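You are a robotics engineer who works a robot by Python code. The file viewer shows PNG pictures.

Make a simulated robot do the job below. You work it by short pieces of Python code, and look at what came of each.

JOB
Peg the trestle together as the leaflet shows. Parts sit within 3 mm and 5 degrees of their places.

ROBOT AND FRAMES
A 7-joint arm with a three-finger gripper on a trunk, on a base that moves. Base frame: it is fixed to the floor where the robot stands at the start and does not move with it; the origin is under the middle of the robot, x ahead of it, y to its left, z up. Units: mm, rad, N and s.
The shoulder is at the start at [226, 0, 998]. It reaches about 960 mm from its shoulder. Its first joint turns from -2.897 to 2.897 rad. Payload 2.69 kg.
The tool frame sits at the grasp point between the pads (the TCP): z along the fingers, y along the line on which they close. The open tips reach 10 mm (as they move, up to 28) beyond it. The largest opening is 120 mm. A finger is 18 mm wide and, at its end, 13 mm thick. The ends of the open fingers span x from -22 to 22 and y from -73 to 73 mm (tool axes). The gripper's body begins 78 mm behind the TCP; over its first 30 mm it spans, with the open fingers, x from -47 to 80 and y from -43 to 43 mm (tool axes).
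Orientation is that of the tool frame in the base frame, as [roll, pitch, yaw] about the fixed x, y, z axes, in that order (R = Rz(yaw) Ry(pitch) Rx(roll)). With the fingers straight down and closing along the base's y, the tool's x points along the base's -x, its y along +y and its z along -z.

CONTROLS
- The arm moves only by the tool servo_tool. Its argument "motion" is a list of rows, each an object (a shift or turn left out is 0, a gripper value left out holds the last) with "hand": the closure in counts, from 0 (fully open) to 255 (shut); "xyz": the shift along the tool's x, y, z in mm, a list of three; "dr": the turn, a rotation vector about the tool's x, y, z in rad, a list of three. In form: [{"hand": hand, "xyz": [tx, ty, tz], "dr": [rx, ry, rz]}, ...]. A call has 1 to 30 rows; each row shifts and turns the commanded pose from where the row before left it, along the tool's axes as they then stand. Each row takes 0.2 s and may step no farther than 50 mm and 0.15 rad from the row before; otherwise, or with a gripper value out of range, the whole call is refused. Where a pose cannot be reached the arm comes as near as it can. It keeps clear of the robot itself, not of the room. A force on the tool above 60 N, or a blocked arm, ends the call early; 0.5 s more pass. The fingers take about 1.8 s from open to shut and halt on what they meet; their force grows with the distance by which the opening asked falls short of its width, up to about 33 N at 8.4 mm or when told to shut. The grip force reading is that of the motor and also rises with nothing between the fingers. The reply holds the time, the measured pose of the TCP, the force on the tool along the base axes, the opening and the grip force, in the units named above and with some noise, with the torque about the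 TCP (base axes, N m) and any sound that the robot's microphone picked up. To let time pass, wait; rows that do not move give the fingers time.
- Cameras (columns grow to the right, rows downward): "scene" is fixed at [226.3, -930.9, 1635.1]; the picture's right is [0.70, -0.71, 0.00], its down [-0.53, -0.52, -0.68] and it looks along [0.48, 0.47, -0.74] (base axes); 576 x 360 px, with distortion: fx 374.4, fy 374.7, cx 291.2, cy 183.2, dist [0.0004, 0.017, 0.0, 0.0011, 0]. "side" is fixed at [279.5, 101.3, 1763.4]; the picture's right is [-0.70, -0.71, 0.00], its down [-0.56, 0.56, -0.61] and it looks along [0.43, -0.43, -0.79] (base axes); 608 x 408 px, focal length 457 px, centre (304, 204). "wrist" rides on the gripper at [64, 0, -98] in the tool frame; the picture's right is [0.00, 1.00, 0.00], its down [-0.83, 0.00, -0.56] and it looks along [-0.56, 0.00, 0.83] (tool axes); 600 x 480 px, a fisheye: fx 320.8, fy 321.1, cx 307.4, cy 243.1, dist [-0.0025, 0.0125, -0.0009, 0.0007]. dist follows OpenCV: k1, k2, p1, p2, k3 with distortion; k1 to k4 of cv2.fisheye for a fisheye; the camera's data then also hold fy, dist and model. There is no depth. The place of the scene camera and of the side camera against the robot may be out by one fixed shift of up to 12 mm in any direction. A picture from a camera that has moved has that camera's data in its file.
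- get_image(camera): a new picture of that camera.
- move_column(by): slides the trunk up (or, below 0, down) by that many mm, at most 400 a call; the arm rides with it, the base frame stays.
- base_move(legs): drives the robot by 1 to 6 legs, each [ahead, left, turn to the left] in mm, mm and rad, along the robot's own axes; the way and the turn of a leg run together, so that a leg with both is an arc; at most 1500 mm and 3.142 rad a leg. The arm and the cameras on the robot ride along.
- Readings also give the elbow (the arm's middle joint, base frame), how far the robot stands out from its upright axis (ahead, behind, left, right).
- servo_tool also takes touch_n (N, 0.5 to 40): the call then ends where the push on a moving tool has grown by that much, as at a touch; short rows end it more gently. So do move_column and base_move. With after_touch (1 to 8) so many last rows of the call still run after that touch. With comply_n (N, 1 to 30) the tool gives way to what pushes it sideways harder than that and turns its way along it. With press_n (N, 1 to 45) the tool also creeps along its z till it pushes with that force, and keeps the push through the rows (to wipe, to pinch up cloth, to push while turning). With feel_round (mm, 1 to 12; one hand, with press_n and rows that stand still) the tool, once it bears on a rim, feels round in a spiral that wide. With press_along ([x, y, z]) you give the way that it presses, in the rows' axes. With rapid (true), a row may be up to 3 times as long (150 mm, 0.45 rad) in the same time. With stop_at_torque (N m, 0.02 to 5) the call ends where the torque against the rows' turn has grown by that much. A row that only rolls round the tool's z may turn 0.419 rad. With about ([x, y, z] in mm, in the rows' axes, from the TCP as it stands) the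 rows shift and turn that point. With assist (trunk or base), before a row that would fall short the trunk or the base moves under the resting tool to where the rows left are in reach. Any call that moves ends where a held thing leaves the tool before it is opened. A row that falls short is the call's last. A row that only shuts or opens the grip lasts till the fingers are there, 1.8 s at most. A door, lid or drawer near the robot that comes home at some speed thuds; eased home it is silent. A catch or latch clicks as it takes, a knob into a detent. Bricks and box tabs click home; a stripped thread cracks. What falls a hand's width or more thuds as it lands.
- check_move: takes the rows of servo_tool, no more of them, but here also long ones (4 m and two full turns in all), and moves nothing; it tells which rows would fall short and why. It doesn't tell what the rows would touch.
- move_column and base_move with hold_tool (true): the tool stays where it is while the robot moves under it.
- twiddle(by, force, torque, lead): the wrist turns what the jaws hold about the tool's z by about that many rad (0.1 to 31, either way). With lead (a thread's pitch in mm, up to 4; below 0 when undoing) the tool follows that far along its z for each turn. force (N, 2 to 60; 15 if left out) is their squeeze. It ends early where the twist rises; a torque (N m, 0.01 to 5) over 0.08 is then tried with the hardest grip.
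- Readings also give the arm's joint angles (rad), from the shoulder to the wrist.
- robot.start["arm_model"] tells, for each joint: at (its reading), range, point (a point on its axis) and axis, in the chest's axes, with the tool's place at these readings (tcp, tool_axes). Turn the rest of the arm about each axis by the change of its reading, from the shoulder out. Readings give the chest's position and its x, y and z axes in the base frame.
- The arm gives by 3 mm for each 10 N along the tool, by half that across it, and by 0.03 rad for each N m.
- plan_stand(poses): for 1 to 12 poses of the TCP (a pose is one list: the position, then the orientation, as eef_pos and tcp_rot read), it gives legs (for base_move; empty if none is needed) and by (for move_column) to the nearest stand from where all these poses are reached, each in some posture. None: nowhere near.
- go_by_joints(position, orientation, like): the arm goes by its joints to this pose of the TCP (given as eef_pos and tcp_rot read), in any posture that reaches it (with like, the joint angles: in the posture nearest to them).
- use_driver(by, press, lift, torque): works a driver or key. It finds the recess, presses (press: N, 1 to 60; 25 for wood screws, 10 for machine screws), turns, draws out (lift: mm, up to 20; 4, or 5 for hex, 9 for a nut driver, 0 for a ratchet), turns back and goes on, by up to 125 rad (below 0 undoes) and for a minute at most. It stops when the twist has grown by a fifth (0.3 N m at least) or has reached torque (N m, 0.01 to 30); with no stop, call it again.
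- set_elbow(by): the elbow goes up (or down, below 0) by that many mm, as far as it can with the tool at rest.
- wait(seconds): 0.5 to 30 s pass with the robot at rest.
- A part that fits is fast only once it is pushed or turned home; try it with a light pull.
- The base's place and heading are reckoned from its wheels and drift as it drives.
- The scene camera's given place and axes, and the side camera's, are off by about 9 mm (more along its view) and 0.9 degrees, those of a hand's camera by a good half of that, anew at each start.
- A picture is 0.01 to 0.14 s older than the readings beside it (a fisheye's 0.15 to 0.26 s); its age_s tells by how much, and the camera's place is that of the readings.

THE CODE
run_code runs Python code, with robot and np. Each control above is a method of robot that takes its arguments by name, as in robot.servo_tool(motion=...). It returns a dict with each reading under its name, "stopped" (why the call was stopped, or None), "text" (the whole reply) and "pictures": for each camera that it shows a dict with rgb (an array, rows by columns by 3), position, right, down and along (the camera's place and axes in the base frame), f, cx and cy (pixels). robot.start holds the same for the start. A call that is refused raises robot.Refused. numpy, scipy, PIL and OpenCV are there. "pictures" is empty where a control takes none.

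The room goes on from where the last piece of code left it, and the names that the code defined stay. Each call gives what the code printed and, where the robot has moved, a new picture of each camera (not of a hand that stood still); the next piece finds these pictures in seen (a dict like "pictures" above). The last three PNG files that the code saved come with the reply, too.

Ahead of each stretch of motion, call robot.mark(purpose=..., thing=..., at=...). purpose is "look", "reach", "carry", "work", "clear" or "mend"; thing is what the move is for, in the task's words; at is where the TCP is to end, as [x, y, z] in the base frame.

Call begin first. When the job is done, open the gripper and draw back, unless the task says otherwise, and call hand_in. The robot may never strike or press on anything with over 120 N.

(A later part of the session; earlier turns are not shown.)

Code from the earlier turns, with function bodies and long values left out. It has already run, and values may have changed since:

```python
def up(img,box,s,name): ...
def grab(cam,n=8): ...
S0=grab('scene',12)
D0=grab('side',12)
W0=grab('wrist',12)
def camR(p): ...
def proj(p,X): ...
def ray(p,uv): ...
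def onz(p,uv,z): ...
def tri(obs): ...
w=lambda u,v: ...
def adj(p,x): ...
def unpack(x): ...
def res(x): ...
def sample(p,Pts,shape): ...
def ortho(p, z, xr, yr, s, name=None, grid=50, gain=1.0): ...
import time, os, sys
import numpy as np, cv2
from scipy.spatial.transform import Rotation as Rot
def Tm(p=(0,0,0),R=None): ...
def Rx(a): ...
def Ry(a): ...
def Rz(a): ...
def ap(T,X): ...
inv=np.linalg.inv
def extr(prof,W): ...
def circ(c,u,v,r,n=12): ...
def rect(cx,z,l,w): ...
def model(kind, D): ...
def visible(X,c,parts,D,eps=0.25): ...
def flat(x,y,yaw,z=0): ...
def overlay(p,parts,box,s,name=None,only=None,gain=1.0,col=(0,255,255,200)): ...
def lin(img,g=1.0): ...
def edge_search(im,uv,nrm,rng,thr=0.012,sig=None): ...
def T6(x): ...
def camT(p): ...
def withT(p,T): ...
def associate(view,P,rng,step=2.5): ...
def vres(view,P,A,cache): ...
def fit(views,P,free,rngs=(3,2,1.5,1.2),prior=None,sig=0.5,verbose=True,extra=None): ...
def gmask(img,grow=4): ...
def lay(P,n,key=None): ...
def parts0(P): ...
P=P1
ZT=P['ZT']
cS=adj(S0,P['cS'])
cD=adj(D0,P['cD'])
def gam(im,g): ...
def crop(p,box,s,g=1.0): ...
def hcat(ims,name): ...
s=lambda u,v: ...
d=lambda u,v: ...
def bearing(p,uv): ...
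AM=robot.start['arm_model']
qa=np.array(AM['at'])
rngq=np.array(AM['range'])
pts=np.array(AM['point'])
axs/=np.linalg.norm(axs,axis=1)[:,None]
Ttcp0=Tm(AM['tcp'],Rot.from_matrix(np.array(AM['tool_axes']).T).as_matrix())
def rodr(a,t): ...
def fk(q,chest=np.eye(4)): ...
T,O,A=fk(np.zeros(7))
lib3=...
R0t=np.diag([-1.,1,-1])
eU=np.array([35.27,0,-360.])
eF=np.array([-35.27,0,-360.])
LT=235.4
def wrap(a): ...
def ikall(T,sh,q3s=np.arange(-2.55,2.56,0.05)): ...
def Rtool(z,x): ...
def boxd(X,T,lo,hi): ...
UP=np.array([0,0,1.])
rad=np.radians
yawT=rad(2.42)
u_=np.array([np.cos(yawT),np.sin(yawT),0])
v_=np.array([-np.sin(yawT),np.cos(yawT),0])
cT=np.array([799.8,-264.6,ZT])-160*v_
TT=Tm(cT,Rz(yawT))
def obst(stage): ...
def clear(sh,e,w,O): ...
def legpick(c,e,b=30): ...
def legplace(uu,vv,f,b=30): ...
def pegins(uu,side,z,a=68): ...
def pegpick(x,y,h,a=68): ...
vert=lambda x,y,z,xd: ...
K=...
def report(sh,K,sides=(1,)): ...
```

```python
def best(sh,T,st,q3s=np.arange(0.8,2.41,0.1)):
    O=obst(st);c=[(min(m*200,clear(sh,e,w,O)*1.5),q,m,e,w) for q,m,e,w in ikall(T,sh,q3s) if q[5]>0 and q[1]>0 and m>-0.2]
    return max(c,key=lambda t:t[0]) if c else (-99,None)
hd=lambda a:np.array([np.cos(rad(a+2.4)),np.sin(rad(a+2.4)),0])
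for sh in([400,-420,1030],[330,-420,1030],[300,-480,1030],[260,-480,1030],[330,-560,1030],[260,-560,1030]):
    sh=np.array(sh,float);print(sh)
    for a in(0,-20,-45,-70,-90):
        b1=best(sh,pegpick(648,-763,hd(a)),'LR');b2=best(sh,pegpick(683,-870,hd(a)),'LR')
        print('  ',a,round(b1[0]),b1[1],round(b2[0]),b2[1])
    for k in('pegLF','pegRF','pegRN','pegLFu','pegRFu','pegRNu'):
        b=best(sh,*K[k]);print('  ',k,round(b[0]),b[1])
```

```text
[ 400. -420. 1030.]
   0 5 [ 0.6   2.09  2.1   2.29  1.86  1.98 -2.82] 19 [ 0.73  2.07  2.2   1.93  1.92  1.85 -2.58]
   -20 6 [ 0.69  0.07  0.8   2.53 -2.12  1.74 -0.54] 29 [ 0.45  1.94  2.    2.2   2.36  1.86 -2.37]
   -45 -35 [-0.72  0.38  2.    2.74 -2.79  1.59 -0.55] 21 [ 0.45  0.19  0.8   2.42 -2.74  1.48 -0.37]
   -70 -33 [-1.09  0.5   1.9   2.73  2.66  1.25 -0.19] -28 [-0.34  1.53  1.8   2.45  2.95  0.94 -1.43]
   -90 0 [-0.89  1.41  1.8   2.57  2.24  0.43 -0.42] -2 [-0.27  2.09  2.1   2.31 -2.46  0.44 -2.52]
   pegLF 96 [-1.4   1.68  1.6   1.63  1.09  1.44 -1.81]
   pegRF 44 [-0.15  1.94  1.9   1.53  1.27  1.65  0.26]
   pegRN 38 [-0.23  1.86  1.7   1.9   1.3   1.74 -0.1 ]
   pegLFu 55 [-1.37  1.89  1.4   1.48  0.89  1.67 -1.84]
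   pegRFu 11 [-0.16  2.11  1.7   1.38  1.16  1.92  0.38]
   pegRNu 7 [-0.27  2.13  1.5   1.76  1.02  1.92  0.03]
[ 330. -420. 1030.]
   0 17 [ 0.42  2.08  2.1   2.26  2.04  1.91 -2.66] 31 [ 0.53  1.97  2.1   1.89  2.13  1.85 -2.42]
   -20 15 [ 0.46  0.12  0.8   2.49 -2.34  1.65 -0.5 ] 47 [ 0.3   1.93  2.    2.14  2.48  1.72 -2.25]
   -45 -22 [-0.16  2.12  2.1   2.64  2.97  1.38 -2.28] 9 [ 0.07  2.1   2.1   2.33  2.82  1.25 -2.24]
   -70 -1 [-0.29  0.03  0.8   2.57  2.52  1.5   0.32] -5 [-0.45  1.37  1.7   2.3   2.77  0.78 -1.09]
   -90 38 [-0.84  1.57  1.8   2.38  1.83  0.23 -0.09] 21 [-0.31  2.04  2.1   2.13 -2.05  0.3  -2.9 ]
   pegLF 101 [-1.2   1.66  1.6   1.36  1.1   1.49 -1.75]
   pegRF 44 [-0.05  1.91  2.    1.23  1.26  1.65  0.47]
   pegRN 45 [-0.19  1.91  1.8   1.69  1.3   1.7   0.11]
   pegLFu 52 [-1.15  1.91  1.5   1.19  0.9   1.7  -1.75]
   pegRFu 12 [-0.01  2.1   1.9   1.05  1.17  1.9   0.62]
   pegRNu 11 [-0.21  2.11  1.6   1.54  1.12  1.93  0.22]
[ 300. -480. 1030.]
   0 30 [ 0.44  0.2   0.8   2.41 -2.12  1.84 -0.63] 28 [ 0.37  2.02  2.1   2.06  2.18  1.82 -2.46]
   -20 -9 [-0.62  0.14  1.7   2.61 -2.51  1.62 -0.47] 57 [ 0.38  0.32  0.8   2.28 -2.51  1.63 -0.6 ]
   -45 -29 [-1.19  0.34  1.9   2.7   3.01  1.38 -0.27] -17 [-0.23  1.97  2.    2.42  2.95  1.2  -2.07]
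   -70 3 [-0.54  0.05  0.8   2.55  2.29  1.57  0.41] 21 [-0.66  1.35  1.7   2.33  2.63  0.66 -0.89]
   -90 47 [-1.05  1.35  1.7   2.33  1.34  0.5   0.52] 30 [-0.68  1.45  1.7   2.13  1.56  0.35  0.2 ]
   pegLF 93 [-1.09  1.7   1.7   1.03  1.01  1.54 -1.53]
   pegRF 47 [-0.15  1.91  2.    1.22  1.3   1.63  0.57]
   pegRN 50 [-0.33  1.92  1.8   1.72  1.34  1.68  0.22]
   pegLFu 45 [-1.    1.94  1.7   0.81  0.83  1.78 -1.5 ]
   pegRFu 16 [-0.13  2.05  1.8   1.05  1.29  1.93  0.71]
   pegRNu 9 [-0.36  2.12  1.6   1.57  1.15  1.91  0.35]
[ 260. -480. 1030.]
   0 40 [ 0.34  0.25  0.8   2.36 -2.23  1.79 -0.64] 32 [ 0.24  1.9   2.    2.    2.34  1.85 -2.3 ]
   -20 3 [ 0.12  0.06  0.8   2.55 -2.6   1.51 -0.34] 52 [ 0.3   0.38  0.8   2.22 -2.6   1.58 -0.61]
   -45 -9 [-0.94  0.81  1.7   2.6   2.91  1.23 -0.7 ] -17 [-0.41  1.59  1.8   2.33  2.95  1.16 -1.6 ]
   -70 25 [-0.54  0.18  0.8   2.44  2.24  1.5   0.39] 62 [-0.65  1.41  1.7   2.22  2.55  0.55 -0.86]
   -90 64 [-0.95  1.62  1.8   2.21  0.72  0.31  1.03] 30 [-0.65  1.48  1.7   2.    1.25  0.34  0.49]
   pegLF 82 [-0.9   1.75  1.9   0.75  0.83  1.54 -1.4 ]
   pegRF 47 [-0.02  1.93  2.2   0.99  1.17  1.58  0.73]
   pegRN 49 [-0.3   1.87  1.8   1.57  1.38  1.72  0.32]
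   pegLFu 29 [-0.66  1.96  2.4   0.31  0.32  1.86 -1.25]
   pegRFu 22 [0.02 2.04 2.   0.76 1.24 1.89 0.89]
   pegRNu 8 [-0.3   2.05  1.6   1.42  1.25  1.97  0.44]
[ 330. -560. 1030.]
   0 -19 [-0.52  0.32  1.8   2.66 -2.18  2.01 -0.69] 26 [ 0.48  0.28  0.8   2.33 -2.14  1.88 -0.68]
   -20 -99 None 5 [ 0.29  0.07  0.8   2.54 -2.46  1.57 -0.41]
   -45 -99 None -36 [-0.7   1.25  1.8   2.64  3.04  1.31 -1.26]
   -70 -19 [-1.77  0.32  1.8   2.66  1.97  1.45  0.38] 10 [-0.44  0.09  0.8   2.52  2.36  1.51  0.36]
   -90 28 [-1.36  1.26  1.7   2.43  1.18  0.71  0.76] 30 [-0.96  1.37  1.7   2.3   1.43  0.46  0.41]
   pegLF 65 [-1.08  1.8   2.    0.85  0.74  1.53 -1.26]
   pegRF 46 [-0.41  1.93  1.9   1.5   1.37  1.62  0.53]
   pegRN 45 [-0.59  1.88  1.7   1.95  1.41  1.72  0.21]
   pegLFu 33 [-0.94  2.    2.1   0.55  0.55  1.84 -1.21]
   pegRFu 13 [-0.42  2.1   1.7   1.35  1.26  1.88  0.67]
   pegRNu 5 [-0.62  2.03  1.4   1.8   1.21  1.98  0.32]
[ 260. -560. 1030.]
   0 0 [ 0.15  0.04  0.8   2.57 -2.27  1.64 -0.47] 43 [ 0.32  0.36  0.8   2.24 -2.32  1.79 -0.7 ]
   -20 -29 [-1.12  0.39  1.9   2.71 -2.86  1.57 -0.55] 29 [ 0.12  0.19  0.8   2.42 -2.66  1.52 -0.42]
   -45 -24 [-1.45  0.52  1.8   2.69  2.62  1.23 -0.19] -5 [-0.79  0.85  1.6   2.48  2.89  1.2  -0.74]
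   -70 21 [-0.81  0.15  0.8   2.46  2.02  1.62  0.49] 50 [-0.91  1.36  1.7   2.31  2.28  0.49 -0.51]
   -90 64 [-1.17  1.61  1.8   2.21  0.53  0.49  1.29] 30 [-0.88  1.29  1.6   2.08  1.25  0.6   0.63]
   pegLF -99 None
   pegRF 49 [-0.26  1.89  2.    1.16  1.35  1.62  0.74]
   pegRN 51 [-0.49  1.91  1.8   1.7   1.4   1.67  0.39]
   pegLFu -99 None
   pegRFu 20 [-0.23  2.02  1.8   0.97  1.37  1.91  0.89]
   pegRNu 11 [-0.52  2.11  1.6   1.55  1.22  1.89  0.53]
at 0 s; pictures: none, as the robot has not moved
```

```python
def lean(T,a):  # lean wrist toward the robot by a deg
    return Tm(T[:3,3],Rot.from_rotvec(-v_*rad(a)).as_matrix()@T[:3,:3])
def best(sh,T,st,side):
    O=obst(st);c=[(min(m*200,clear(sh,e,w,O)*2),q,m,e,w) for q,m,e,w in ikall(T,sh,side*np.arange(0.9,2.41,0.15)) if q[5]>0 and q[1]>0 and m>-0.1]
    return max(c,key=lambda t:t[0]) if c else (-99,None)
KR={'footpick':K['footpick+x'],'strpick':K['strpick+y'],'strplace':K['strplace+y'],'leg1':(legpick((805,71),v_),''),'leg2':(legpick((861,-27),v_),''),
'leg3':(lean(legpick((1080,-582),v_),5),'L'),'leg4':(legpick((868,-789),-u_),'L'),'leg4b':(legpick((868,-789),u_),'L'),'LF':(legplace(60,160,v_),'L'),'LN':(legplace(-60,160,v_),'L'),'RF':(legplace(60,-160,v_),'LR'),'RN':(legplace(-60,-160,v_),'LR'),
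'pp1':K['pegpick1'],'pp8':K['pegpick8'],**{k:K[k] for k in('pegLF','pegLN','pegRF','pegRN','pegLFu','pegRFu','head1+y','headL+x','headR+x','beam+y')},'head2':(lean(vert(1077,-373,836,v_),6),'LR'),'beampl':(vert(806,-424,1080,v_),'LRH')}
print(' '*18,' '.join(f'{k[:6]:>6s}' for k in KR))
for x in(330,370,410):
  for y in(-180,-240,-300,-360):
    sh=np.array([x,y,1030.]);print(sh,' '.join(f'{best(sh,*KR[k],-1)[0]:6.0f}' for k in KR))
sh=np.array([370,-260,1030.])
for k in KR:b=best(sh,*KR[k],-1);print(k,round(b[0]),b[1],b[3] if b[1] is not None else None)
```

```text
footpi strpic strpla   leg1   leg2   leg3   leg4  leg4b     LF     LN     RF     RN    pp1    pp8  pegLF  pegLN  pegRF  pegRN pegLFu pegRFu head1+ headL+ headR+ beam+y  head2 beampl
[ 330. -180. 1030.]    -99    -99     75     40     49    -99    -99    -99     94    112    -99    -99    169     99     51     59    -99     71     18    -99     64     23     31     73    -99     26
[ 330. -240. 1030.]     86    -99     77     44     48    -99     96    -99    116    117    -99    -99    151    186     54     55    -99     80     10    -99     72     25     33     51    -99     18
[ 330. -300. 1030.]     90    -99     78     35     53    -99     61    -99    129    123    -99     27    137    178     55     48     66     84     13     17     68     25     30     35    -99     15
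[ 330. -360. 1030.]     90    -99     80    -99     33    -99     36    -99    146    108     17     58     98    163     47     38     82     88     15     37     58     23     37     25    -99     19
[ 370. -180. 1030.]     91    -99     78     45     44    -99    120    -99    103    114    -99    -99    155    115     40     46    -99     72     14    -99     56     37     35     53      7     14
[ 370. -240. 1030.]     89    -99     80     45     44     36     91    -99    116    118    -99     -7    135    178     43     51     42     74     19    -99     65     41     29     30      7     22
[ 370. -300. 1030.]     90     89     83     46     50     36     61    -99    135     97    -19     36    122    163     48     57     83     88     10     36     73     41     39     13      7     29
[ 370. -360. 1030.]     85     86     85    -99     46     36     39    -99    129     82     43     64     94    146     54     45     90     84      7     39     51     37     29      2      7     23
[ 410. -180. 1030.]     87    -99     82     40     34     36    127    -99    110    115    -99    -99    141    124     44     29      8     70      8    -99     45     25     27     36      7     25
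[ 410. -240. 1030.]     92     91     86     39     45     36     90    -99    117     96    -99      4    123    165     38     36     59     73     -2     26     57     19     38     11      7     21
[ 410. -300. 1030.]     86     86     90     41     39     36     64    -99    128     74     16     39    111    148     37     46     80     87     10     40     67     19     28     -8      7      9
[ 410. -360. 1030.]     81     90     83     33     44     36     31    -99    115     57     56     61     93    130     45     56     92     80     10     49     53     26     28    -99      7     14
footpick 91 [ 1.33  1.7  -1.65  1.13 -1.42  1.55 -0.25] [ 489.89 -598.64 1072.37]
strpick -99 None None
strplace 81 [ 1.33  1.68 -1.5   1.93 -1.45  1.6  -1.01] [ 489.73 -598.92 1070.53]
leg1 45 [-0.37  1.91 -2.1   1.13 -1.17  1.78 -0.29] [ 681.76 -107.83 1132.45]
leg2 40 [-0.13  1.96 -2.1   1.28 -1.21  1.71 -0.39] [ 702.81 -185.81 1150.74]
leg3 36 [ 0.51  1.43 -1.05  0.63 -2.6   1.64 -1.63] [ 697.77 -409.71  998.43]
leg4 82 [ 1.57  1.75 -1.8   1.18 -1.04  0.98  2.57] [ 404.29 -615.51 1087.25]
leg4b -99 None None
LF 120 [ 1.21  1.43 -1.35  1.61 -0.73  1.41 -1.21] [ 528.84 -582.1   986.8 ]
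LN 111 [ 1.52  1.37 -1.35  2.01 -0.73  1.38 -1.11] [ 422.73 -611.85  964.68]
RF -99 None None
RN 10 [ 1.3   1.92 -2.25  0.92 -0.02  1.96 -2.16] [ 488.12 -586.02 1132.98]
pp1 130 [ 2.13  0.77 -0.9   1.73 -1.51  1.36 -0.81] [ 251.92 -499.76  786.24]
pp8 169 [ 2.02  1.19 -1.2   1.23 -1.05  1.1  -1.12] [ 254.13 -579.78  906.89]
pegLF 44 [ 0.58  1.94 -1.8   1.79 -1.42  1.62 -0.47] [ 671.43 -417.54 1153.15]
pegLN 53 [ 0.74  1.9  -1.65  2.2  -1.42  1.7  -0.19] [ 645.6  -465.08 1143.27]
pegRF 59 [ 1.08  1.83 -2.1   0.8  -0.67  1.57  1.1 ] [ 561.67 -557.46 1104.97]
pegRN 76 [ 1.54  1.7  -1.65  1.33 -1.06  1.63  1.31] [ 416.2  -616.25 1072.38]
pegLFu 18 [ 0.62  2.06 -1.5   1.65 -1.29  1.92 -0.6 ] [ 648.31 -415.62 1200.79]
pegRFu 24 [ 0.9   2.02 -2.4   0.46 -0.33  1.89  1.  ] [ 596.79 -507.86 1164.08]
head1+y 68 [ 0.23  1.83 -1.65  1.89 -1.35  1.42  0.01] [ 717.71 -306.39 1118.26]
headL+x 41 [ 1.03  1.96 -1.2   1.83 -1.09  1.8   0.89] [ 567.88 -524.52 1177.35]
headR+x 32 [ 1.38  1.94 -1.35  1.38 -1.24  1.84  0.04] [ 467.94 -580.15 1166.95]
beam+y 24 [ 1.74  1.49 -1.35  2.45 -1.45  1.77 -0.91] [ 342.97 -620.08 1008.64]
head2 7 [ 0.47  1.38 -0.9   0.78 -2.22  1.77 -1.47] [ 701.8  -396.53  984.05]
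beampl 25 [ 1.28  1.99 -1.2   1.63 -1.1   1.88 -1.11] [ 495.12 -559.53 1189.59]
at 0 s; pictures: none, as the robot has not moved
```

```python
def Tof(r):return Tm(r['eef_pos'],Rot.from_euler('xyz',r['tcp_rot']).as_matrix())
Tt0=Tof(robot.start)
TCnom=Tm([64,0,-98],np.array([[0,1,0],[-0.8315,0,-0.5555],[-0.5555,0,0.8315]]).T)
print(inv(Tt0)@camT(W0))
ct=withT(W0,TCnom@T6(P['cW']))
def ony(p,uv,y):
    d=ray(p,uv);t=(y-p['position'][1])/d[:,1];return p['position']+d*t[:,None]
w=lambda *a:np.array(a).reshape(-1,2)/2.4
print('thumb',ony(ct,w(368,476,390,568,262,757,208,655),-60))
print('f1',ony(ct,w(1140,408,1115,503,1268,688,1318,570),60))
print('f2',ony(ct,w(1103,550,1079,630,1190,828,1238,745),60))
print('wheels',onz(cS,[[90,316],[120,358]],20))
print(robot.plan_stand(poses=[[*K['pegpick1'][0][:3,3],*Rot.from_matrix(K['pegpick1'][0][:3,:3]).as_euler('xyz')]])['text'])
crop(S0,(0,140,160,360),4,1.5).save('a.png')
```

```text
[[  0.    -0.83  -0.56  65.4 ]
 [  1.     0.     0.     0.92]
 [  0.    -0.56   0.83 -98.5 ]
 [  0.     0.     0.     1.  ]]
thumb [[ 17.71 -60.     1.82]
 [  0.79 -60.     1.45]
 [  2.6  -60.   -44.32]
 [ 19.15 -60.   -44.95]]
f1 [[ 29.21  60.     4.09]
 [ 12.1   60.     4.86]
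 [ 13.92  60.   -43.53]
 [ 29.93  60.   -43.1 ]]
f2 [[  3.15  60.     4.71]
 [-13.95  60.     4.95]
 [-11.67  60.   -43.21]
 [  4.54  60.   -43.4 ]]
wheels [[ 107.82  140.6    20.  ]
 [ 109.26 -108.18   20.  ]]
legs: [[75.0, -225.0, 0.0]]
by: 0.0
at 0 s; pictures: scene, wrist, side, a.png
```

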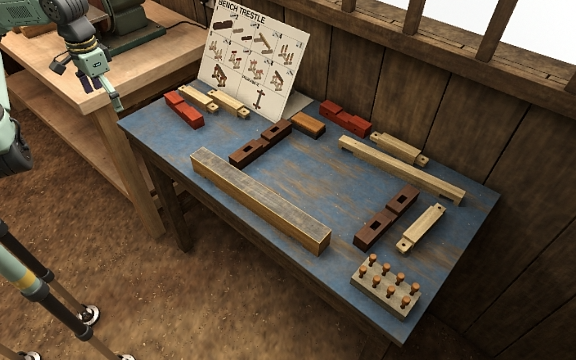

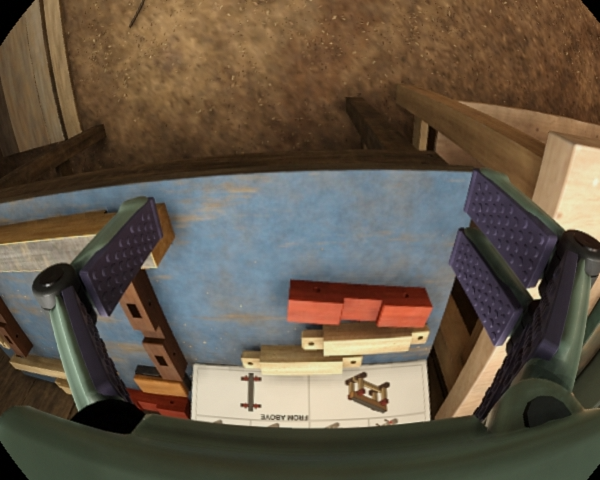

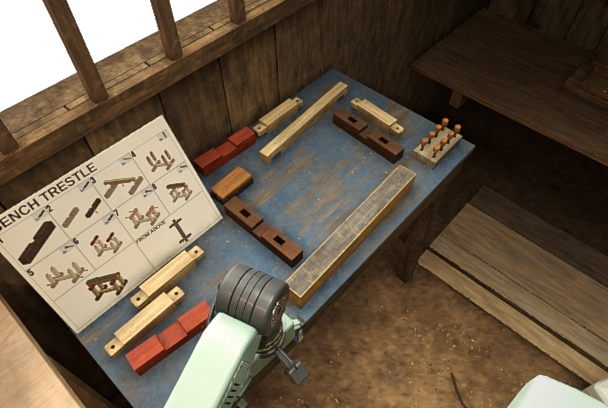

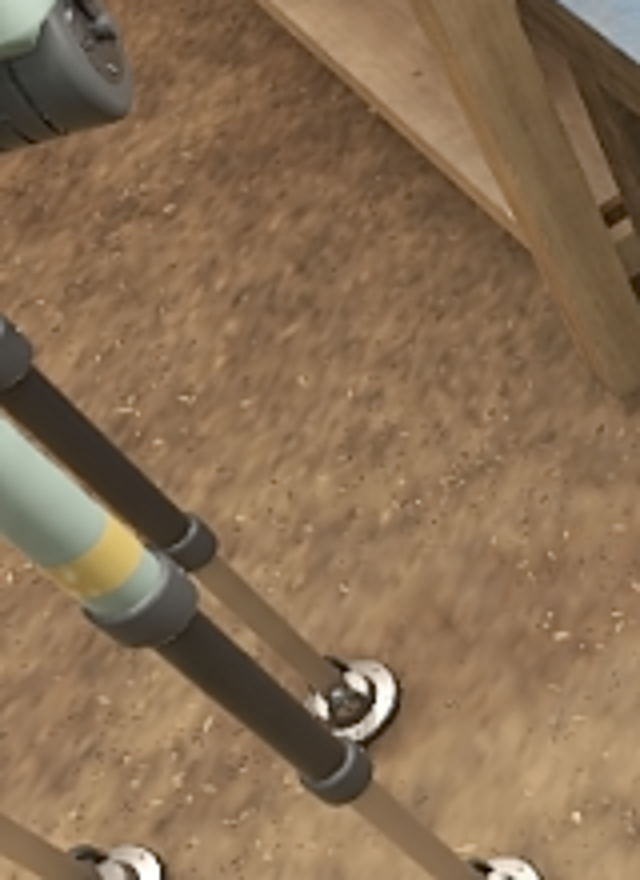

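```python
def eul(R):return [float(a) for a in Rot.from_matrix(R).as_euler('xyz')]
LOG=[]
def show(r):
    LOG.append(r);globals()['last']=r
    print(r['text'])
Tg=Tm([717,-270,1000],Rz(0.19)@Rtool(-UP,[1,0,0]))
b=best(np.array([226,0,998.]),Tg,'',-1);print(b)
robot.mark(purpose='reach',thing='second foot',at=[717,-270,1000])
try:
    r=robot.go_by_joints(position=[717,-270,1000],orientation=eul(Tg[:3,:3]),like=[float(a) for a in b[1]]);show(r)
except robot.Refused as e:print('refused',e)
```

```text
(np.float64(30.93666646267801), array([ 1.22,  1.91, -1.35,  1.34, -1.28,  1.85,  0.01]), np.float64(0.15468333231339004), array([ 374.08, -304.38, 1125.56]), array([ 717. , -270. , 1235.4]))
refused it found no way there; nothing moved
at 0 s; pictures: scene, wrist, side
```

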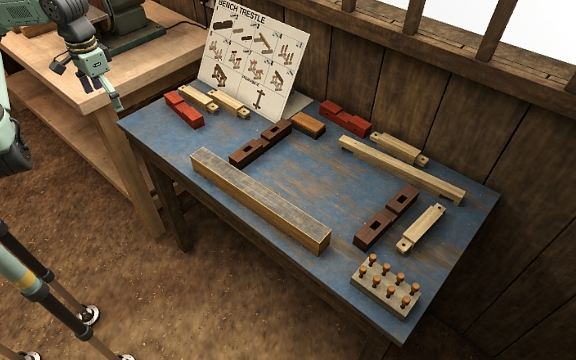

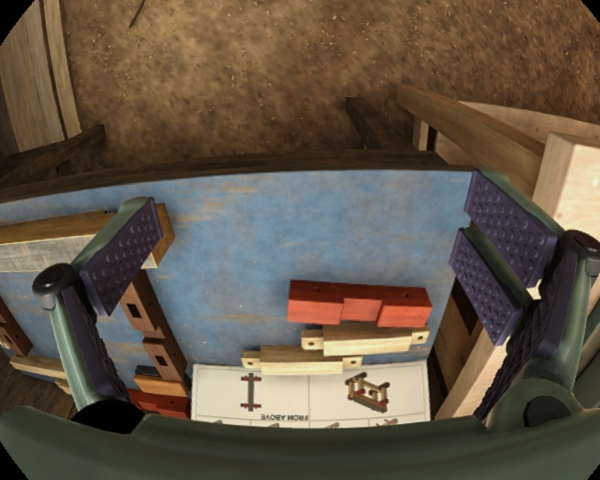

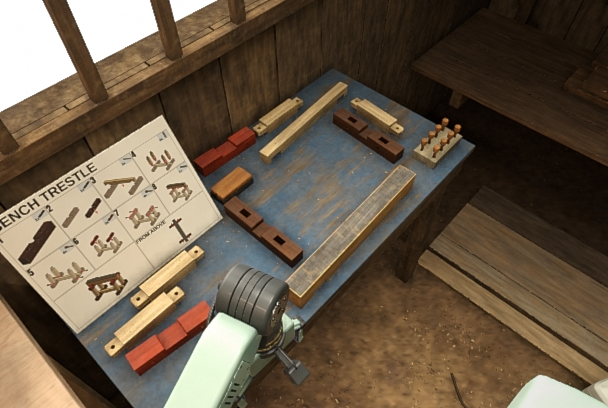

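```python
from scipy.optimize import minimize
chest0=Tm([126.5,0.3,997.6]);q0=qa.copy()
Oall=obst('')+[(np.eye(4),[430,230,0],[1200,1500,920]),(np.eye(4),[-250,-200,0],[200,200,900]),(np.eye(4),[-100,-130,900],[140,130,1400])]
def seg(qa_,qb_,n=13):
    Ps=[];Rs=[];cl=1e9
    for t in np.linspace(0,1,n):
        T,O,A=fk(qa_+(qb_-qa_)*t,chest0);Ps.append(T[:3,3]);Rs.append(T[:3,:3])
        tt=np.linspace(0,1,5)[:,None];X=np.vstack([O[1]+(0.5+tt/2)*(O[3]-O[1]),O[3]+tt*(O[5]-O[3]),O[5]+tt*(T[:3,3]-O[5])])
        cl=min(cl,min((boxd(X,*o)-65).min() for o in Oall))
    Ps=np.array(Ps);dv=Ps[-1]-Ps[0];s_=np.clip((Ps-Ps[0])@dv/(dv@dv+1e-9),0,1);dev=np.linalg.norm(Ps-Ps[0]-s_[:,None]*dv,axis=1).max()
    sink=min(Ps[0,2],Ps[-1,2])-Ps[:,2].min();L=np.linalg.norm(np.diff(Ps,axis=0),axis=1).sum()
    ang=sum(np.arccos(np.clip((Rs[i][:,2]@Rs[i+1][:,2]),-1,1)) for i in range(n-1))
    return L,ang,dev,sink,cl
qf=np.array(b[1])
def cost(qm,verbose=False):
    c=0
    for a_,b_ in((q0,qm),(qm,qf)):
        L,ang,dev,sink,cl=seg(a_,b_)
        if verbose:print(np.round([L,ang,dev,sink,cl],1))
        c+=L+100*ang+20*max(0,dev-160)+20*max(0,sink-25)+20*max(0,30-cl)+50*np.abs(b_-a_).max()
    return c+3000*np.maximum(0,np.maximum(rngq[:,0]+.15-qm,qm-rngq[:,1]+.15)).sum()
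sols=[]
for qm in([0.5,1.4,0,0.5,0,0.2,0.9],[0.3,0.3,0,2.2,0,0.1,0.9],[0.3,1.0,-0.5,1.5,1.,-0.3,0.9],[0.8,1.6,-1.3,1.5,0.,0.1,0.9],[-0.5,1.6,1.3,1.5,-1,0.1,0.9]):
    o=minimize(cost,qm,method='Nelder-Mead',options=dict(maxfev=900,xatol=0.01,fatol=1));sols.append(o)
    print(round(o.fun),o.x,fk(o.x,chest0)[0][:3,3],fk(o.x,chest0)[0][:3,2]);cost(o.x,True)
```

```text
5814 [ 0.98  2.38 -0.02  0.18 -0.    0.76  2.29] [ 457.   -336.78 1794.48] [-0.09  0.16  0.98]
[1089.4    3.5  167.9    0.    83.8]
[1026.3    3.1  238.4    0.    83.8]
7559 [-0.14  0.18  0.    2.4   0.    0.15  1.  ] [ 634.99   57.73 1154.31] [0.39 0.05 0.92]
[715.4   3.6 264.1   0.  -67.1]
[881.3   3.5 160.   14.3 -22.7]
4540 [ 0.45  2.01 -0.19  0.67  2.64 -0.22  2.85] [ 781.23 -154.24 1705.93] [0.35 0.11 0.93]
[1034.     3.2  160.     0.    90. ]
[1091.     3.9  230.3    0.    85.6]
5477 [1.13 0.83 0.01 2.33 0.   0.21 0.96] [ 334.38 -244.06 1370.12] [-0.1   0.2   0.97]
[768.8   3.5 160.    0.   14.2]
[887.3   3.  285.7   0.   22.8]
5970 [-0.74  1.81  0.37  0.96 -0.65  0.11  1.11] [ 767.96  267.73 1635.99] [0.38 0.01 0.93]
[1033.9    3.3  300.1    0.    90. ]
[1222.7    3.7  161.2    0.    85.6]
at 0 s; pictures: none, as the robot has not moved
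```

```python
def fkv(Q,chest):
    Q=np.asarray(Q);n=len(Q);R=np.tile(chest[:3,:3],(n,1,1));p=np.tile(chest[:3,3],(n,1));O=[]
    for i in range(7):
        O.append(p+R@pts[i]);a=axs[i];Kx=np.array([[0,-a[2],a[1]],[a[2],0,-a[0]],[-a[1],a[0],0]]);t=(Q[:,i]-qa[i])[:,None,None]
        Ri=np.eye(3)+np.sin(t)*Kx+(1-np.cos(t))*(Kx@Kx);p=p+np.einsum('nij,nj->ni',R,pts[i]-Ri@pts[i]);R=R@Ri
    return p+R@Ttcp0[:3,3],R@Ttcp0[:3,:3],np.stack(O,1)
def segv(A_,B_,n=11):
    m=len(A_);t=np.linspace(0,1,n)[None,:,None];Q=(A_[:,None]+(B_-A_)[:,None]*t).reshape(-1,7)
    p,R,O=fkv(Q,chest0);tt=np.array([0,.33,.66,1])[None,:,None]
    X=np.concatenate([O[:,3:4]+tt*(O[:,5:6]-O[:,3:4]),O[:,5:6]+tt[:,1:]*(p[:,None]-O[:,5:6])],1).reshape(-1,3)
    cl=np.min([boxd(X,*o) for o in Oall],0).reshape(m,-1).min(1)-65
    p=p.reshape(m,n,3);z=R[:,:,2].reshape(m,n,3);dv=p[:,-1]-p[:,0];rel=p-p[:,:1]
    s_=np.clip((rel*dv[:,None]).sum(2)/((dv*dv).sum(1)[:,None]+1e-9),0,1);dev=np.linalg.norm(rel-s_[...,None]*dv[:,None],axis=2).max(1)
    sink=np.minimum(p[:,0,2],p[:,-1,2])-p[:,:,2].min(1);L=np.linalg.norm(np.diff(p,axis=1),axis=2).sum(1)
    ang=np.arccos(np.clip((z[:,1:]*z[:,:-1]).sum(2),-1,1)).sum(1)
    return L,ang,dev,sink,cl
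def costv(X,verbose=False):
    X=np.atleast_2d(X.T) if X.ndim==2 else X[None];m=len(X);k=X.shape[1]//7
    W=[np.tile(q0,(m,1))]+[X[:,7*i:7*i+7] for i in range(k)]+[np.tile(qf,(m,1))];c=0
    for a_,b_ in zip(W[:-1],W[1:]):
        L,ang,dev,sink,cl=segv(a_,b_)
        if verbose:print('   ',np.round([L[0],ang[0],dev[0],sink[0],cl[0]],1),b_[0],fkv(b_,chest0)[0][0])
        c=c+L+100*ang+20*np.maximum(0,dev-170)+20*np.maximum(0,sink-30)+20*np.maximum(0,30-cl)+60*np.abs(b_-a_).max(1)
    return c
from scipy.optimize import differential_evolution
bd=[(-1.5,2),(0,2.05),(-2.4,2.4),(0.42,2.45),(-2.7,2.7),(-1.9,1.9),(0.5,1.5)]
res_={}
for k in(1,2):
    t=time.time();o=differential_evolution(costv,bd*k,vectorized=True,updating='deferred',popsize=14,maxiter=250 if k==1 else 500,seed=1,polish=False,tol=1e-4)
    print(k,o.fun,time.time()-t);costv(o.x,True);res_[k]=o.x
```

```text
1 1440.8351395206496 2.097808599472046
    [564.1   1.1 161.6   0.   30. ] [ 1.33  1.39 -0.46  2.45 -0.49  1.9   0.84] [ 367.09  -10.97 1026.08]
    [490.4   0.5  92.8   0.   84.6] [ 1.22  1.91 -1.35  1.34 -1.28  1.85  0.01] [ 717.39 -269.71  999.62]
2 1284.605914516918 21.174301862716675
    [205.7   0.2  31.5   0.  106.4] [-0.75  1.75  0.44  2.45  0.34  1.9   1.5 ] [ 311.39  -59.19 1045.12]
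    [314.6   0.2 104.9   0.   30. ] [ 1.64  1.74 -0.64  2.45 -0.5   1.9   0.93] [ 364.68  -46.29 1014.43]
    [445.1   0.4  65.1   0.   85.6] [ 1.22  1.91 -1.35  1.34 -1.28  1.85  0.01] [ 717.39 -269.71  999.62]
at 0 s; pictures: none, as the robot has not moved
```

```python
def segv(A_,B_,n=11):
    m=len(A_);t=np.linspace(0,1,n)[None,:,None];Q=(A_[:,None]+(B_-A_)[:,None]*t).reshape(-1,7)
    p,R,O=fkv(Q,chest0);tt=np.array([0,.33,.66,1])[None,:,None]
    X3=np.concatenate([O[:,3:4]+tt*(O[:,5:6]-O[:,3:4]),O[:,5:6]+tt[:,1:]*(p[:,None]-O[:,5:6])],1);X=X3.reshape(-1,3)
    cl=np.min([boxd(X,*o) for o in Oall],0).reshape(m,-1).min(1)-65
    H=X3[:,5:];a=O[:,1:2];ab=O[:,3:4]-a;s_=np.clip(((H-a)*ab).sum(2)/(ab*ab).sum(2),0,1)
    cl=np.minimum(cl,(np.linalg.norm(H-a-s_[...,None]*ab,axis=2)-165).reshape(m,-1).min(1))
    p=p.reshape(m,n,3);z=R[:,:,2].reshape(m,n,3);dv=p[:,-1]-p[:,0];rel=p-p[:,:1]
    s_=np.clip((rel*dv[:,None]).sum(2)/((dv*dv).sum(1)[:,None]+1e-9),0,1);dev=np.linalg.norm(rel-s_[...,None]*dv[:,None],axis=2).max(1)
    sink=np.minimum(p[:,0,2],p[:,-1,2])-p[:,:,2].min(1);L=np.linalg.norm(np.diff(p,axis=1),axis=2).sum(1)
    ang=np.arccos(np.clip((z[:,1:]*z[:,:-1]).sum(2),-1,1)).sum(1)
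    return L,ang,dev,sink,cl
for k,seed in((1,1),(1,2),(2,1),(2,2)):
    t=time.time();o=differential_evolution(costv,bd*k,vectorized=True,updating='deferred',popsize=14,maxiter=250 if k==1 else 700,seed=seed,polish=False,tol=1e-4)
    print(k,o.fun,time.time()-t);costv(o.x,True);res_[k,seed]=o.x
```

```text
1 1515.951783666625 2.693279504776001
    [461.8   2.2 112.6   0.   30. ] [ 1.12  1.05 -0.3   1.99 -0.23  1.9   0.78] [ 399.05  -99.6  1128.14]
    [494.5   1.4 131.8   0.   51.9] [ 1.22  1.91 -1.35  1.34 -1.28  1.85  0.01] [ 717.39 -269.71  999.62]
1 1515.9972442227954 3.0592877864837646
    [460.6   2.2 111.6   0.   30. ] [ 1.12  1.05 -0.3   1.99 -0.22  1.9   0.92] [ 398.03 -100.01 1128.4 ]
    [495.5   1.4 132.1   0.   51.5] [ 1.22  1.91 -1.35  1.34 -1.28  1.85  0.01] [ 717.39 -269.71  999.62]
2 1385.5049121621132 17.7712345123291
    [251.1   1.4  62.8   0.   30. ] [-0.15  1.2   0.34  2.04  0.06  1.9   0.95] [ 364.07  -58.95 1149.86]
    [194.5   1.2  51.2   0.   30. ] [ 1.54  1.51 -0.64  2.04 -0.4   1.9   0.74] [ 425.13  -80.45 1110.93]
    [388.6   0.8  54.7   0.   55.7] [ 1.22  1.91 -1.35  1.34 -1.28  1.85  0.01] [ 717.39 -269.71  999.62]
2 1385.4815236981415 17.79320979118347
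    [253.5   1.4  63.9   0.   30. ] [-0.14  1.2   0.33  2.04  0.05  1.9   1.07] [ 363.99  -57.21 1150.89]
    [194.3   1.2  49.8   0.   30. ] [ 1.53  1.51 -0.64  2.04 -0.41  1.9   0.58] [ 426.19  -79.99 1109.07]
    [387.3   0.8  54.5   0.   55.6] [ 1.22  1.91 -1.35  1.34 -1.28  1.85  0.01] [ 717.39 -269.71  999.62]
at 0 s; pictures: none, as the robot has not moved
```

```python
qm=np.array([1.1,1.05,-0.32,1.93,-0.25,1.87,0.85]);costv(qm,True)
Tmid=fk(qm,chest0)[0];print(Tmid)
robot.mark(purpose='reach',thing='second foot',at=[717,-270,1000])
try:
    r=robot.go_by_joints(position=[float(a) for a in Tmid[:3,3]],orientation=eul(Tmid[:3,:3]),like=[float(a) for a in qm]);show(r)
    if r['joint angles'][2]<0.1 and not r['stopped']:
        r=robot.go_by_joints(position=[717,-270,1000],orientation=eul(Tg[:3,:3]),like=[float(a) for a in qf]);show(r)
except robot.Refused as e:print('refused',e)
```

```text
[488.2   2.3 131.2   0.   26.2] [ 1.1   1.05 -0.32  1.93 -0.25  1.87  0.85] [ 423.95 -102.75 1139.36]
    [480.    1.5 132.    0.   75. ] [ 1.22  1.91 -1.35  1.34 -1.28  1.85  0.01] [ 717.39 -269.71  999.62]
[[   0.8     0.42   -0.41  423.95]
 [   0.45    0.01    0.89 -102.75]
 [   0.39   -0.91   -0.18 1139.36]
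 [   0.      0.      0.      1.  ]]
refused it found no way there; nothing moved
at 0 s; pictures: scene, wrist, side
```

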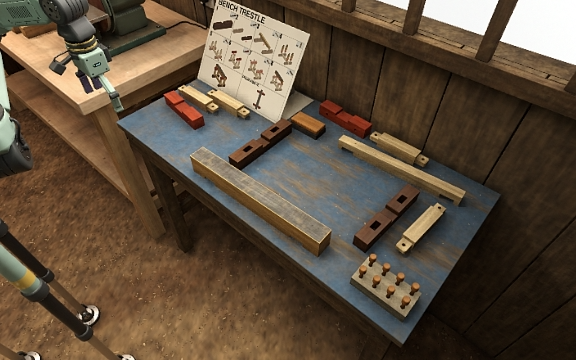

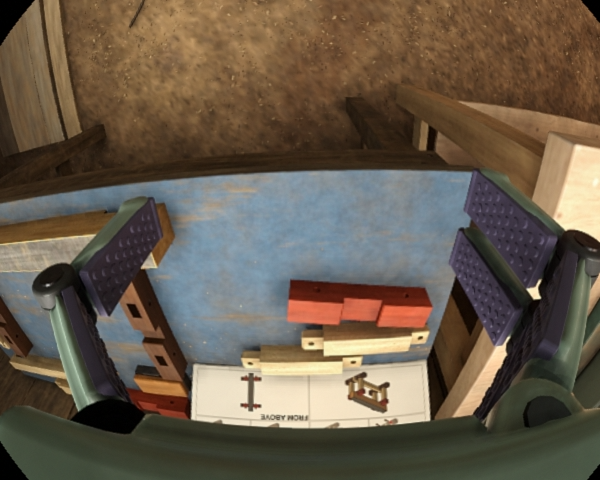

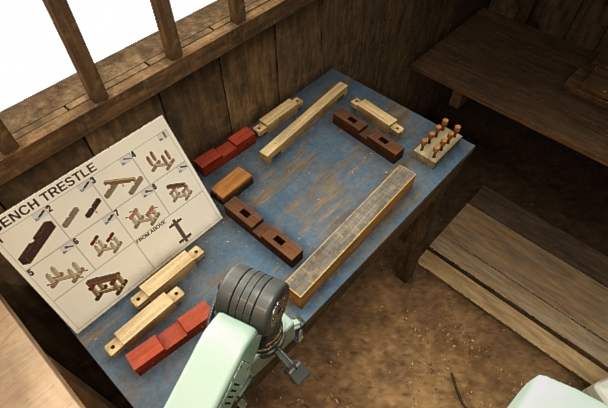

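```python
for z in(1000,1100,1200,1300,1400):print(z,onz(cD,[[538,376],[510,405],[605,395]],z).round(0).tolist())
def rowsto(T0,Ts):
    rows=[]
    for T in Ts:
        dT=inv(T0)@T;rows.append({'xyz':[round(float(a),3) for a in dT[:3,3]],'dr':[round(float(a),5) for a in Rot.from_matrix(dT[:3,:3]).as_rotvec()]});T0=T
    return rows
Qs=[q0+(qm-q0)*t for t in np.linspace(0,1,21)[1:]]
r=robot.check_move(motion=rowsto(Tt0,[fk(q,chest0)[0] for q in Qs]));print(r['text']);print(r.keys())
r=robot.check_move(motion=[{'xyz':[20,0,0]}]*12);print(r['text'])
```

```text
1000 [[167.0, -325.0, 1000.0], [177.0, -252.0, 1000.0], [77.0, -374.0, 1000.0]]
1100 [[181.0, -270.0, 1100.0], [190.0, -206.0, 1100.0], [103.0, -312.0, 1100.0]]
1200 [[196.0, -214.0, 1200.0], [203.0, -160.0, 1200.0], [128.0, -250.0, 1200.0]]
1300 [[210.0, -158.0, 1300.0], [215.0, -113.0, 1300.0], [154.0, -188.0, 1300.0]]
1400 [[224.0, -102.0, 1400.0], [228.0, -67.0, 1400.0], [180.0, -126.0, 1400.0]]
every row is in reach
dict_keys(['stopped', 'text', 'every row is in reach', 'pictures'])
would fall short: row 10, 11, 12 (row 10: the arm would meet the robot's body; short by 20.0 mm and 0.0 rad; no clear posture reaches the last pose from here; it does with the base -71.0 mm ahead and 71.0 to the left; with assist the robot looks for a place from which the rows are in reach)
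at 0 s; pictures: scene, wrist, side
```

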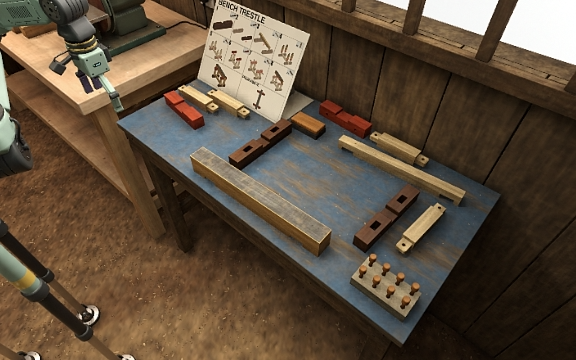

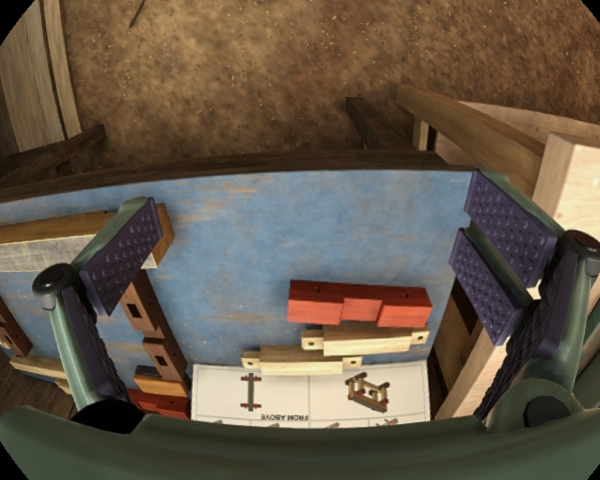

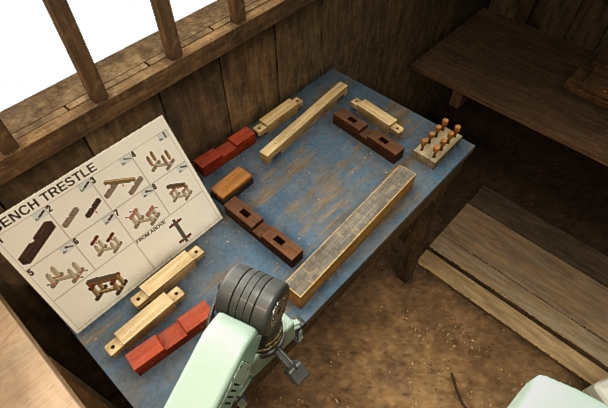

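```python
import re
def firstshort(rows):
    t=robot.check_move(motion=rows)['text'];m=re.search(r'would fall short: row (\d+)',t)
    return (int(m.group(1)) if m else None),t
def probe_roll(rows,sgn=1):
    lo,hi=0,6.0
    for i in range(6):
        mid=(lo+hi)/2
        try:k,t=firstshort(rows+[{'dr':[0,0,sgn*mid/2]}]*2)
        except robot.Refused as e:return str(e)
        if k is None:lo=mid
        else:hi=mid
    return lo
Qs=[q0+(qm-q0)*t for t in np.linspace(0,1,15)[1:]]+[qm+(qf-qm)*t for t in np.linspace(0,1,13)[1:]]
rows=rowsto(Tt0,[fk(q,chest0)[0] for q in Qs])
print(firstshort(rows),sum(np.linalg.norm(r['dr']) for r in rows))
t=time.time();print(probe_roll(rows,1),probe_roll(rows,-1),time.time()-t)
print(best(np.array([226,0,998.]),Tg,'',1)[1])
print(probe_roll([],1),probe_roll([],-1))
```

```text
(None, 'every row is in reach') 4.270339022608357
3.09375 3.09375 5.924393653869629
[-0.21  1.91  1.35  1.34  1.28  1.85 -1.39]
1.3125 4.96875
at 0 s; pictures: scene, wrist, side
```

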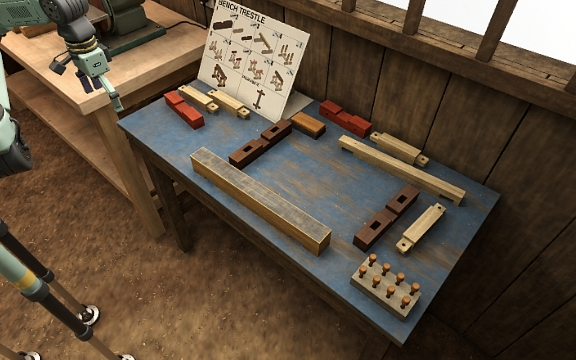

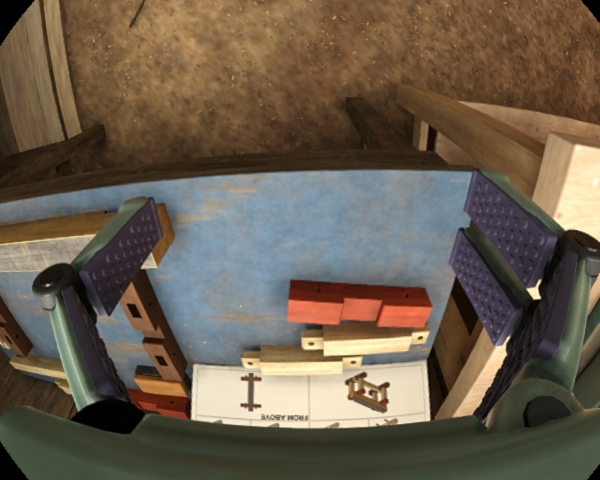

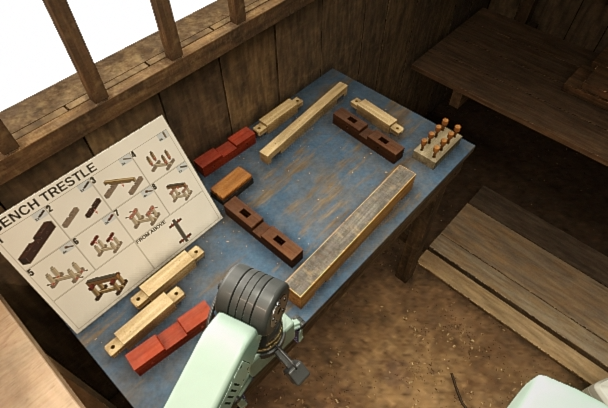

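```python
lib4=r'''
from scipy.spatial.transform import Slerp
def dist(A,B):
    d=inv(A)@B;return np.linalg.norm(d[:3,3]),Rot.from_matrix(d[:3,:3]).magnitude()
def mix(A,B,t):
    rv=Rot.from_matrix(A[:3,:3].T@B[:3,:3]).as_rotvec()
    return Tm(A[:3,3]*(1-t)+B[:3,3]*t,A[:3,:3]@Rot.from_rotvec(rv*t).as_matrix())
def blend(Ws,rad_=60.):
    # dense path through way poses with rounded corners; rad_ scalar or per inner corner (mm-equivalent)
    n=len(Ws);L=[max(dist(Ws[i],Ws[i+1])[0],dist(Ws[i],Ws[i+1])[1]*330,1e-6) for i in range(n-1)]
    rr=np.r_[0,np.broadcast_to(rad_,(max(n-2,0),)),0];out=[Ws[0]];
    fin=[min(rr[i+1]/L[i],0.5 if i>0 else 0.95) for i in range(n-1)];fout=[min(rr[i]/L[i],0.5 if i<n-2 else 0.95) for i in range(n-1)]
    for i in range(n-1):
        m=max(2,int(L[i]/5))
        out+=[mix(Ws[i],Ws[i+1],t) for t in np.linspace(fout[i],1-fin[i],m)[1:]]
        if i<n-2 and rr[i+1]>0:
            a=out[-1];c=mix(Ws[i+1],Ws[i+2],fout[i+1])
            out+=[mix(mix(a,Ws[i+1],t),mix(Ws[i+1],c,t),t) for t in np.linspace(0,1,17)[1:]]
    return out
def timed(path,v=46.,w=0.143,acc=0.4,dec=0.3,vend=None):
    # poses per row; v mm/row, w rad/row; speed ramps by acc/dec (fraction of full speed per row)
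    ds=np.array([max(dist(a,b)[0]/v,dist(a,b)[1]/w,1e-9) for a,b in zip(path[:-1],path[1:])]);S=np.r_[0,np.cumsum(ds)]
    g=np.linspace(0,S[-1],800);sp=np.minimum(1,np.minimum(np.sqrt(2*acc*g+0.01),np.sqrt(2*dec*(S[-1]-g)+0.005)))
    tt=np.r_[0,np.cumsum(np.diff(g)/(0.5*(sp[1:]+sp[:-1])))];n=max(1,int(np.ceil(tt[-1])))
    ss=np.interp(np.linspace(0,tt[-1],n+1)[1:],tt,g);out=[]
    for s_ in ss:
        i=min(np.searchsorted(S,s_,side='right')-1,len(ds)-1);out.append(mix(path[i],path[i+1],min(1,(s_-S[i])/ds[i])))
    return out
def opening2hand(w):return int(np.clip(round(255*(1-w/120.)),0,255))
def run(Ts,hand=None,hand_at=0,check=True,quiet=False,**kw):
    global cmd,last
    rows=rowsto(cmd,Ts)
    if hand is not None:rows[min(hand_at,len(rows)-1) if hand_at>=0 else max(0,len(rows)+hand_at)]['hand']=int(hand)
    if check:
        k=int(np.ceil(len(Ts)/30));t=robot.check_move(motion=rowsto(cmd,Ts[::-1][::k][::-1]))['text']
        if 'every row' not in t:raise RuntimeError(t)
    k=int(np.ceil(len(rows)/30));m=int(np.ceil(len(rows)/k))
    for i in range(0,len(rows),m):
        r=robot.servo_tool(motion=rows[i:i+m],**kw);LOG.append(r);last=r
        if r['stopped']:cmd=Tof(r);break
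        cmd=Ts[min(i+m,len(rows))-1].copy()
    if not quiet:brief(r,len(rows))
    return r
def brief(r,n=None):
    d=Tof(r);e=d[:3,3]-cmd[:3,3];er=Rot.from_matrix(d[:3,:3]@cmd[:3,:3].T).as_rotvec()*1000
    extra=[l for l in r['text'].split('\n') if not l.startswith(('time_s','eef_pos','tcp_rot','contact_force','ft_torque','grip_','joint ang','elbow','trunk','robot x','stands','chest'))]
    print(f"t{r['time_s']} rows{n} pos{r['eef_pos']} err{e.round(1)} rerr{er.round(0)} F{r['contact_force']} M{r['ft_torque']} w{r['grip_width']} gf{r['grip_force']} q{np.round(r['joint angles'],2)} el{r['elbow']} ch{r['chest position']} stop={r['stopped']}",extra)
def go(*Ws,r=60.,v=46.,w=0.143,**kw):return run(timed(blend([cmd,*Ws],r),v,w),**kw)
def sh_(T,d):return Tm(T[:3,3]+np.array(d,float),T[:3,:3])
def mark(p,thing,T):robot.mark(purpose=p,thing=thing,at=[round(float(a),1) for a in (T[:3,3] if np.ndim(T)==2 else T)])
'''
open('lib4.py','w').write(lib4);exec(lib4)
chest1=Tm([126.5,0.3,997.6+36])
Oall[0]=(Tm([842,-358,0],Rz(rad(2.47))),[-274,-550,700],[274,560,ZT])
qf1=best(np.array([226,0,1033.]),Tg,'',-1)[1];print(qf1)
def qpath(qm,n=60):
    t=np.linspace(0,1,n)[:,None];c=2*qm-0.5*(q0+qf1);return (1-t)**2*q0+2*t*(1-t)*c+t**2*qf1
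def evalp(qm,verbose=False):
    Q=qpath(qm,31);p,R,O=fkv(Q,chest1);tt=np.array([0,.33,.66,1])[None,:,None]
    X3=np.concatenate([O[:,3:4]+tt*(O[:,5:6]-O[:,3:4]),O[:,5:6]+tt[:,1:]*(p[:,None]-O[:,5:6])],1)
    cl=np.min([boxd(X3.reshape(-1,3),*o) for o in Oall])-65
    H=X3[:,5:];a=O[:,1:2];ab=O[:,3:4]-a;s_=np.clip(((H-a)*ab).sum(2)/(ab*ab).sum(2),0,1);cs=(np.linalg.norm(H-a-s_[...,None]*ab,axis=2)-165).min()
    L=np.linalg.norm(np.diff(p,axis=0),axis=1).sum();ang=Rot.from_matrix(np.einsum('nji,njk->nik',R[:-1],R[1:])).magnitude().sum()
    lim=np.minimum(Q-rngq[:,0],rngq[:,1]-Q).min()
    if verbose:print(L,ang,cl,cs,lim,p[:,2].max(),p[:,0].min())
    return L+200*ang+20*max(0,55-cl)+20*max(0,45-cs)+5000*max(0,0.1-lim)
o=minimize(evalp,[0.6,1.25,-0.1,1.9,-0.1,1.87,0.9],method='Nelder-Mead',options=dict(maxfev=1500));print(o.x);evalp(o.x,True);qm2=o.x
Q=qpath(qm2);path=[fk(q,chest0)[0] for q in Q];Ts=timed(path);print(len(Ts))
rows=rowsto(Tt0,Ts[::-1][::2][::-1]);print(firstshort(rows),probe_roll(rows,1))
```

```text
[ 1.26  1.97 -1.5   1.4  -1.19  1.7  -0.  ]
[ 0.6   1.3  -0.1   1.88 -0.11  1.9   0.88]
989.2584366445459 3.989806553923115 55.00003658248782 45.00000625545218 0.10000002845189138 1244.9200952087492 325.0473868105539
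31
(None, 'every row is in reach') 3.09375
at 0 s; pictures: scene, wrist, side
```

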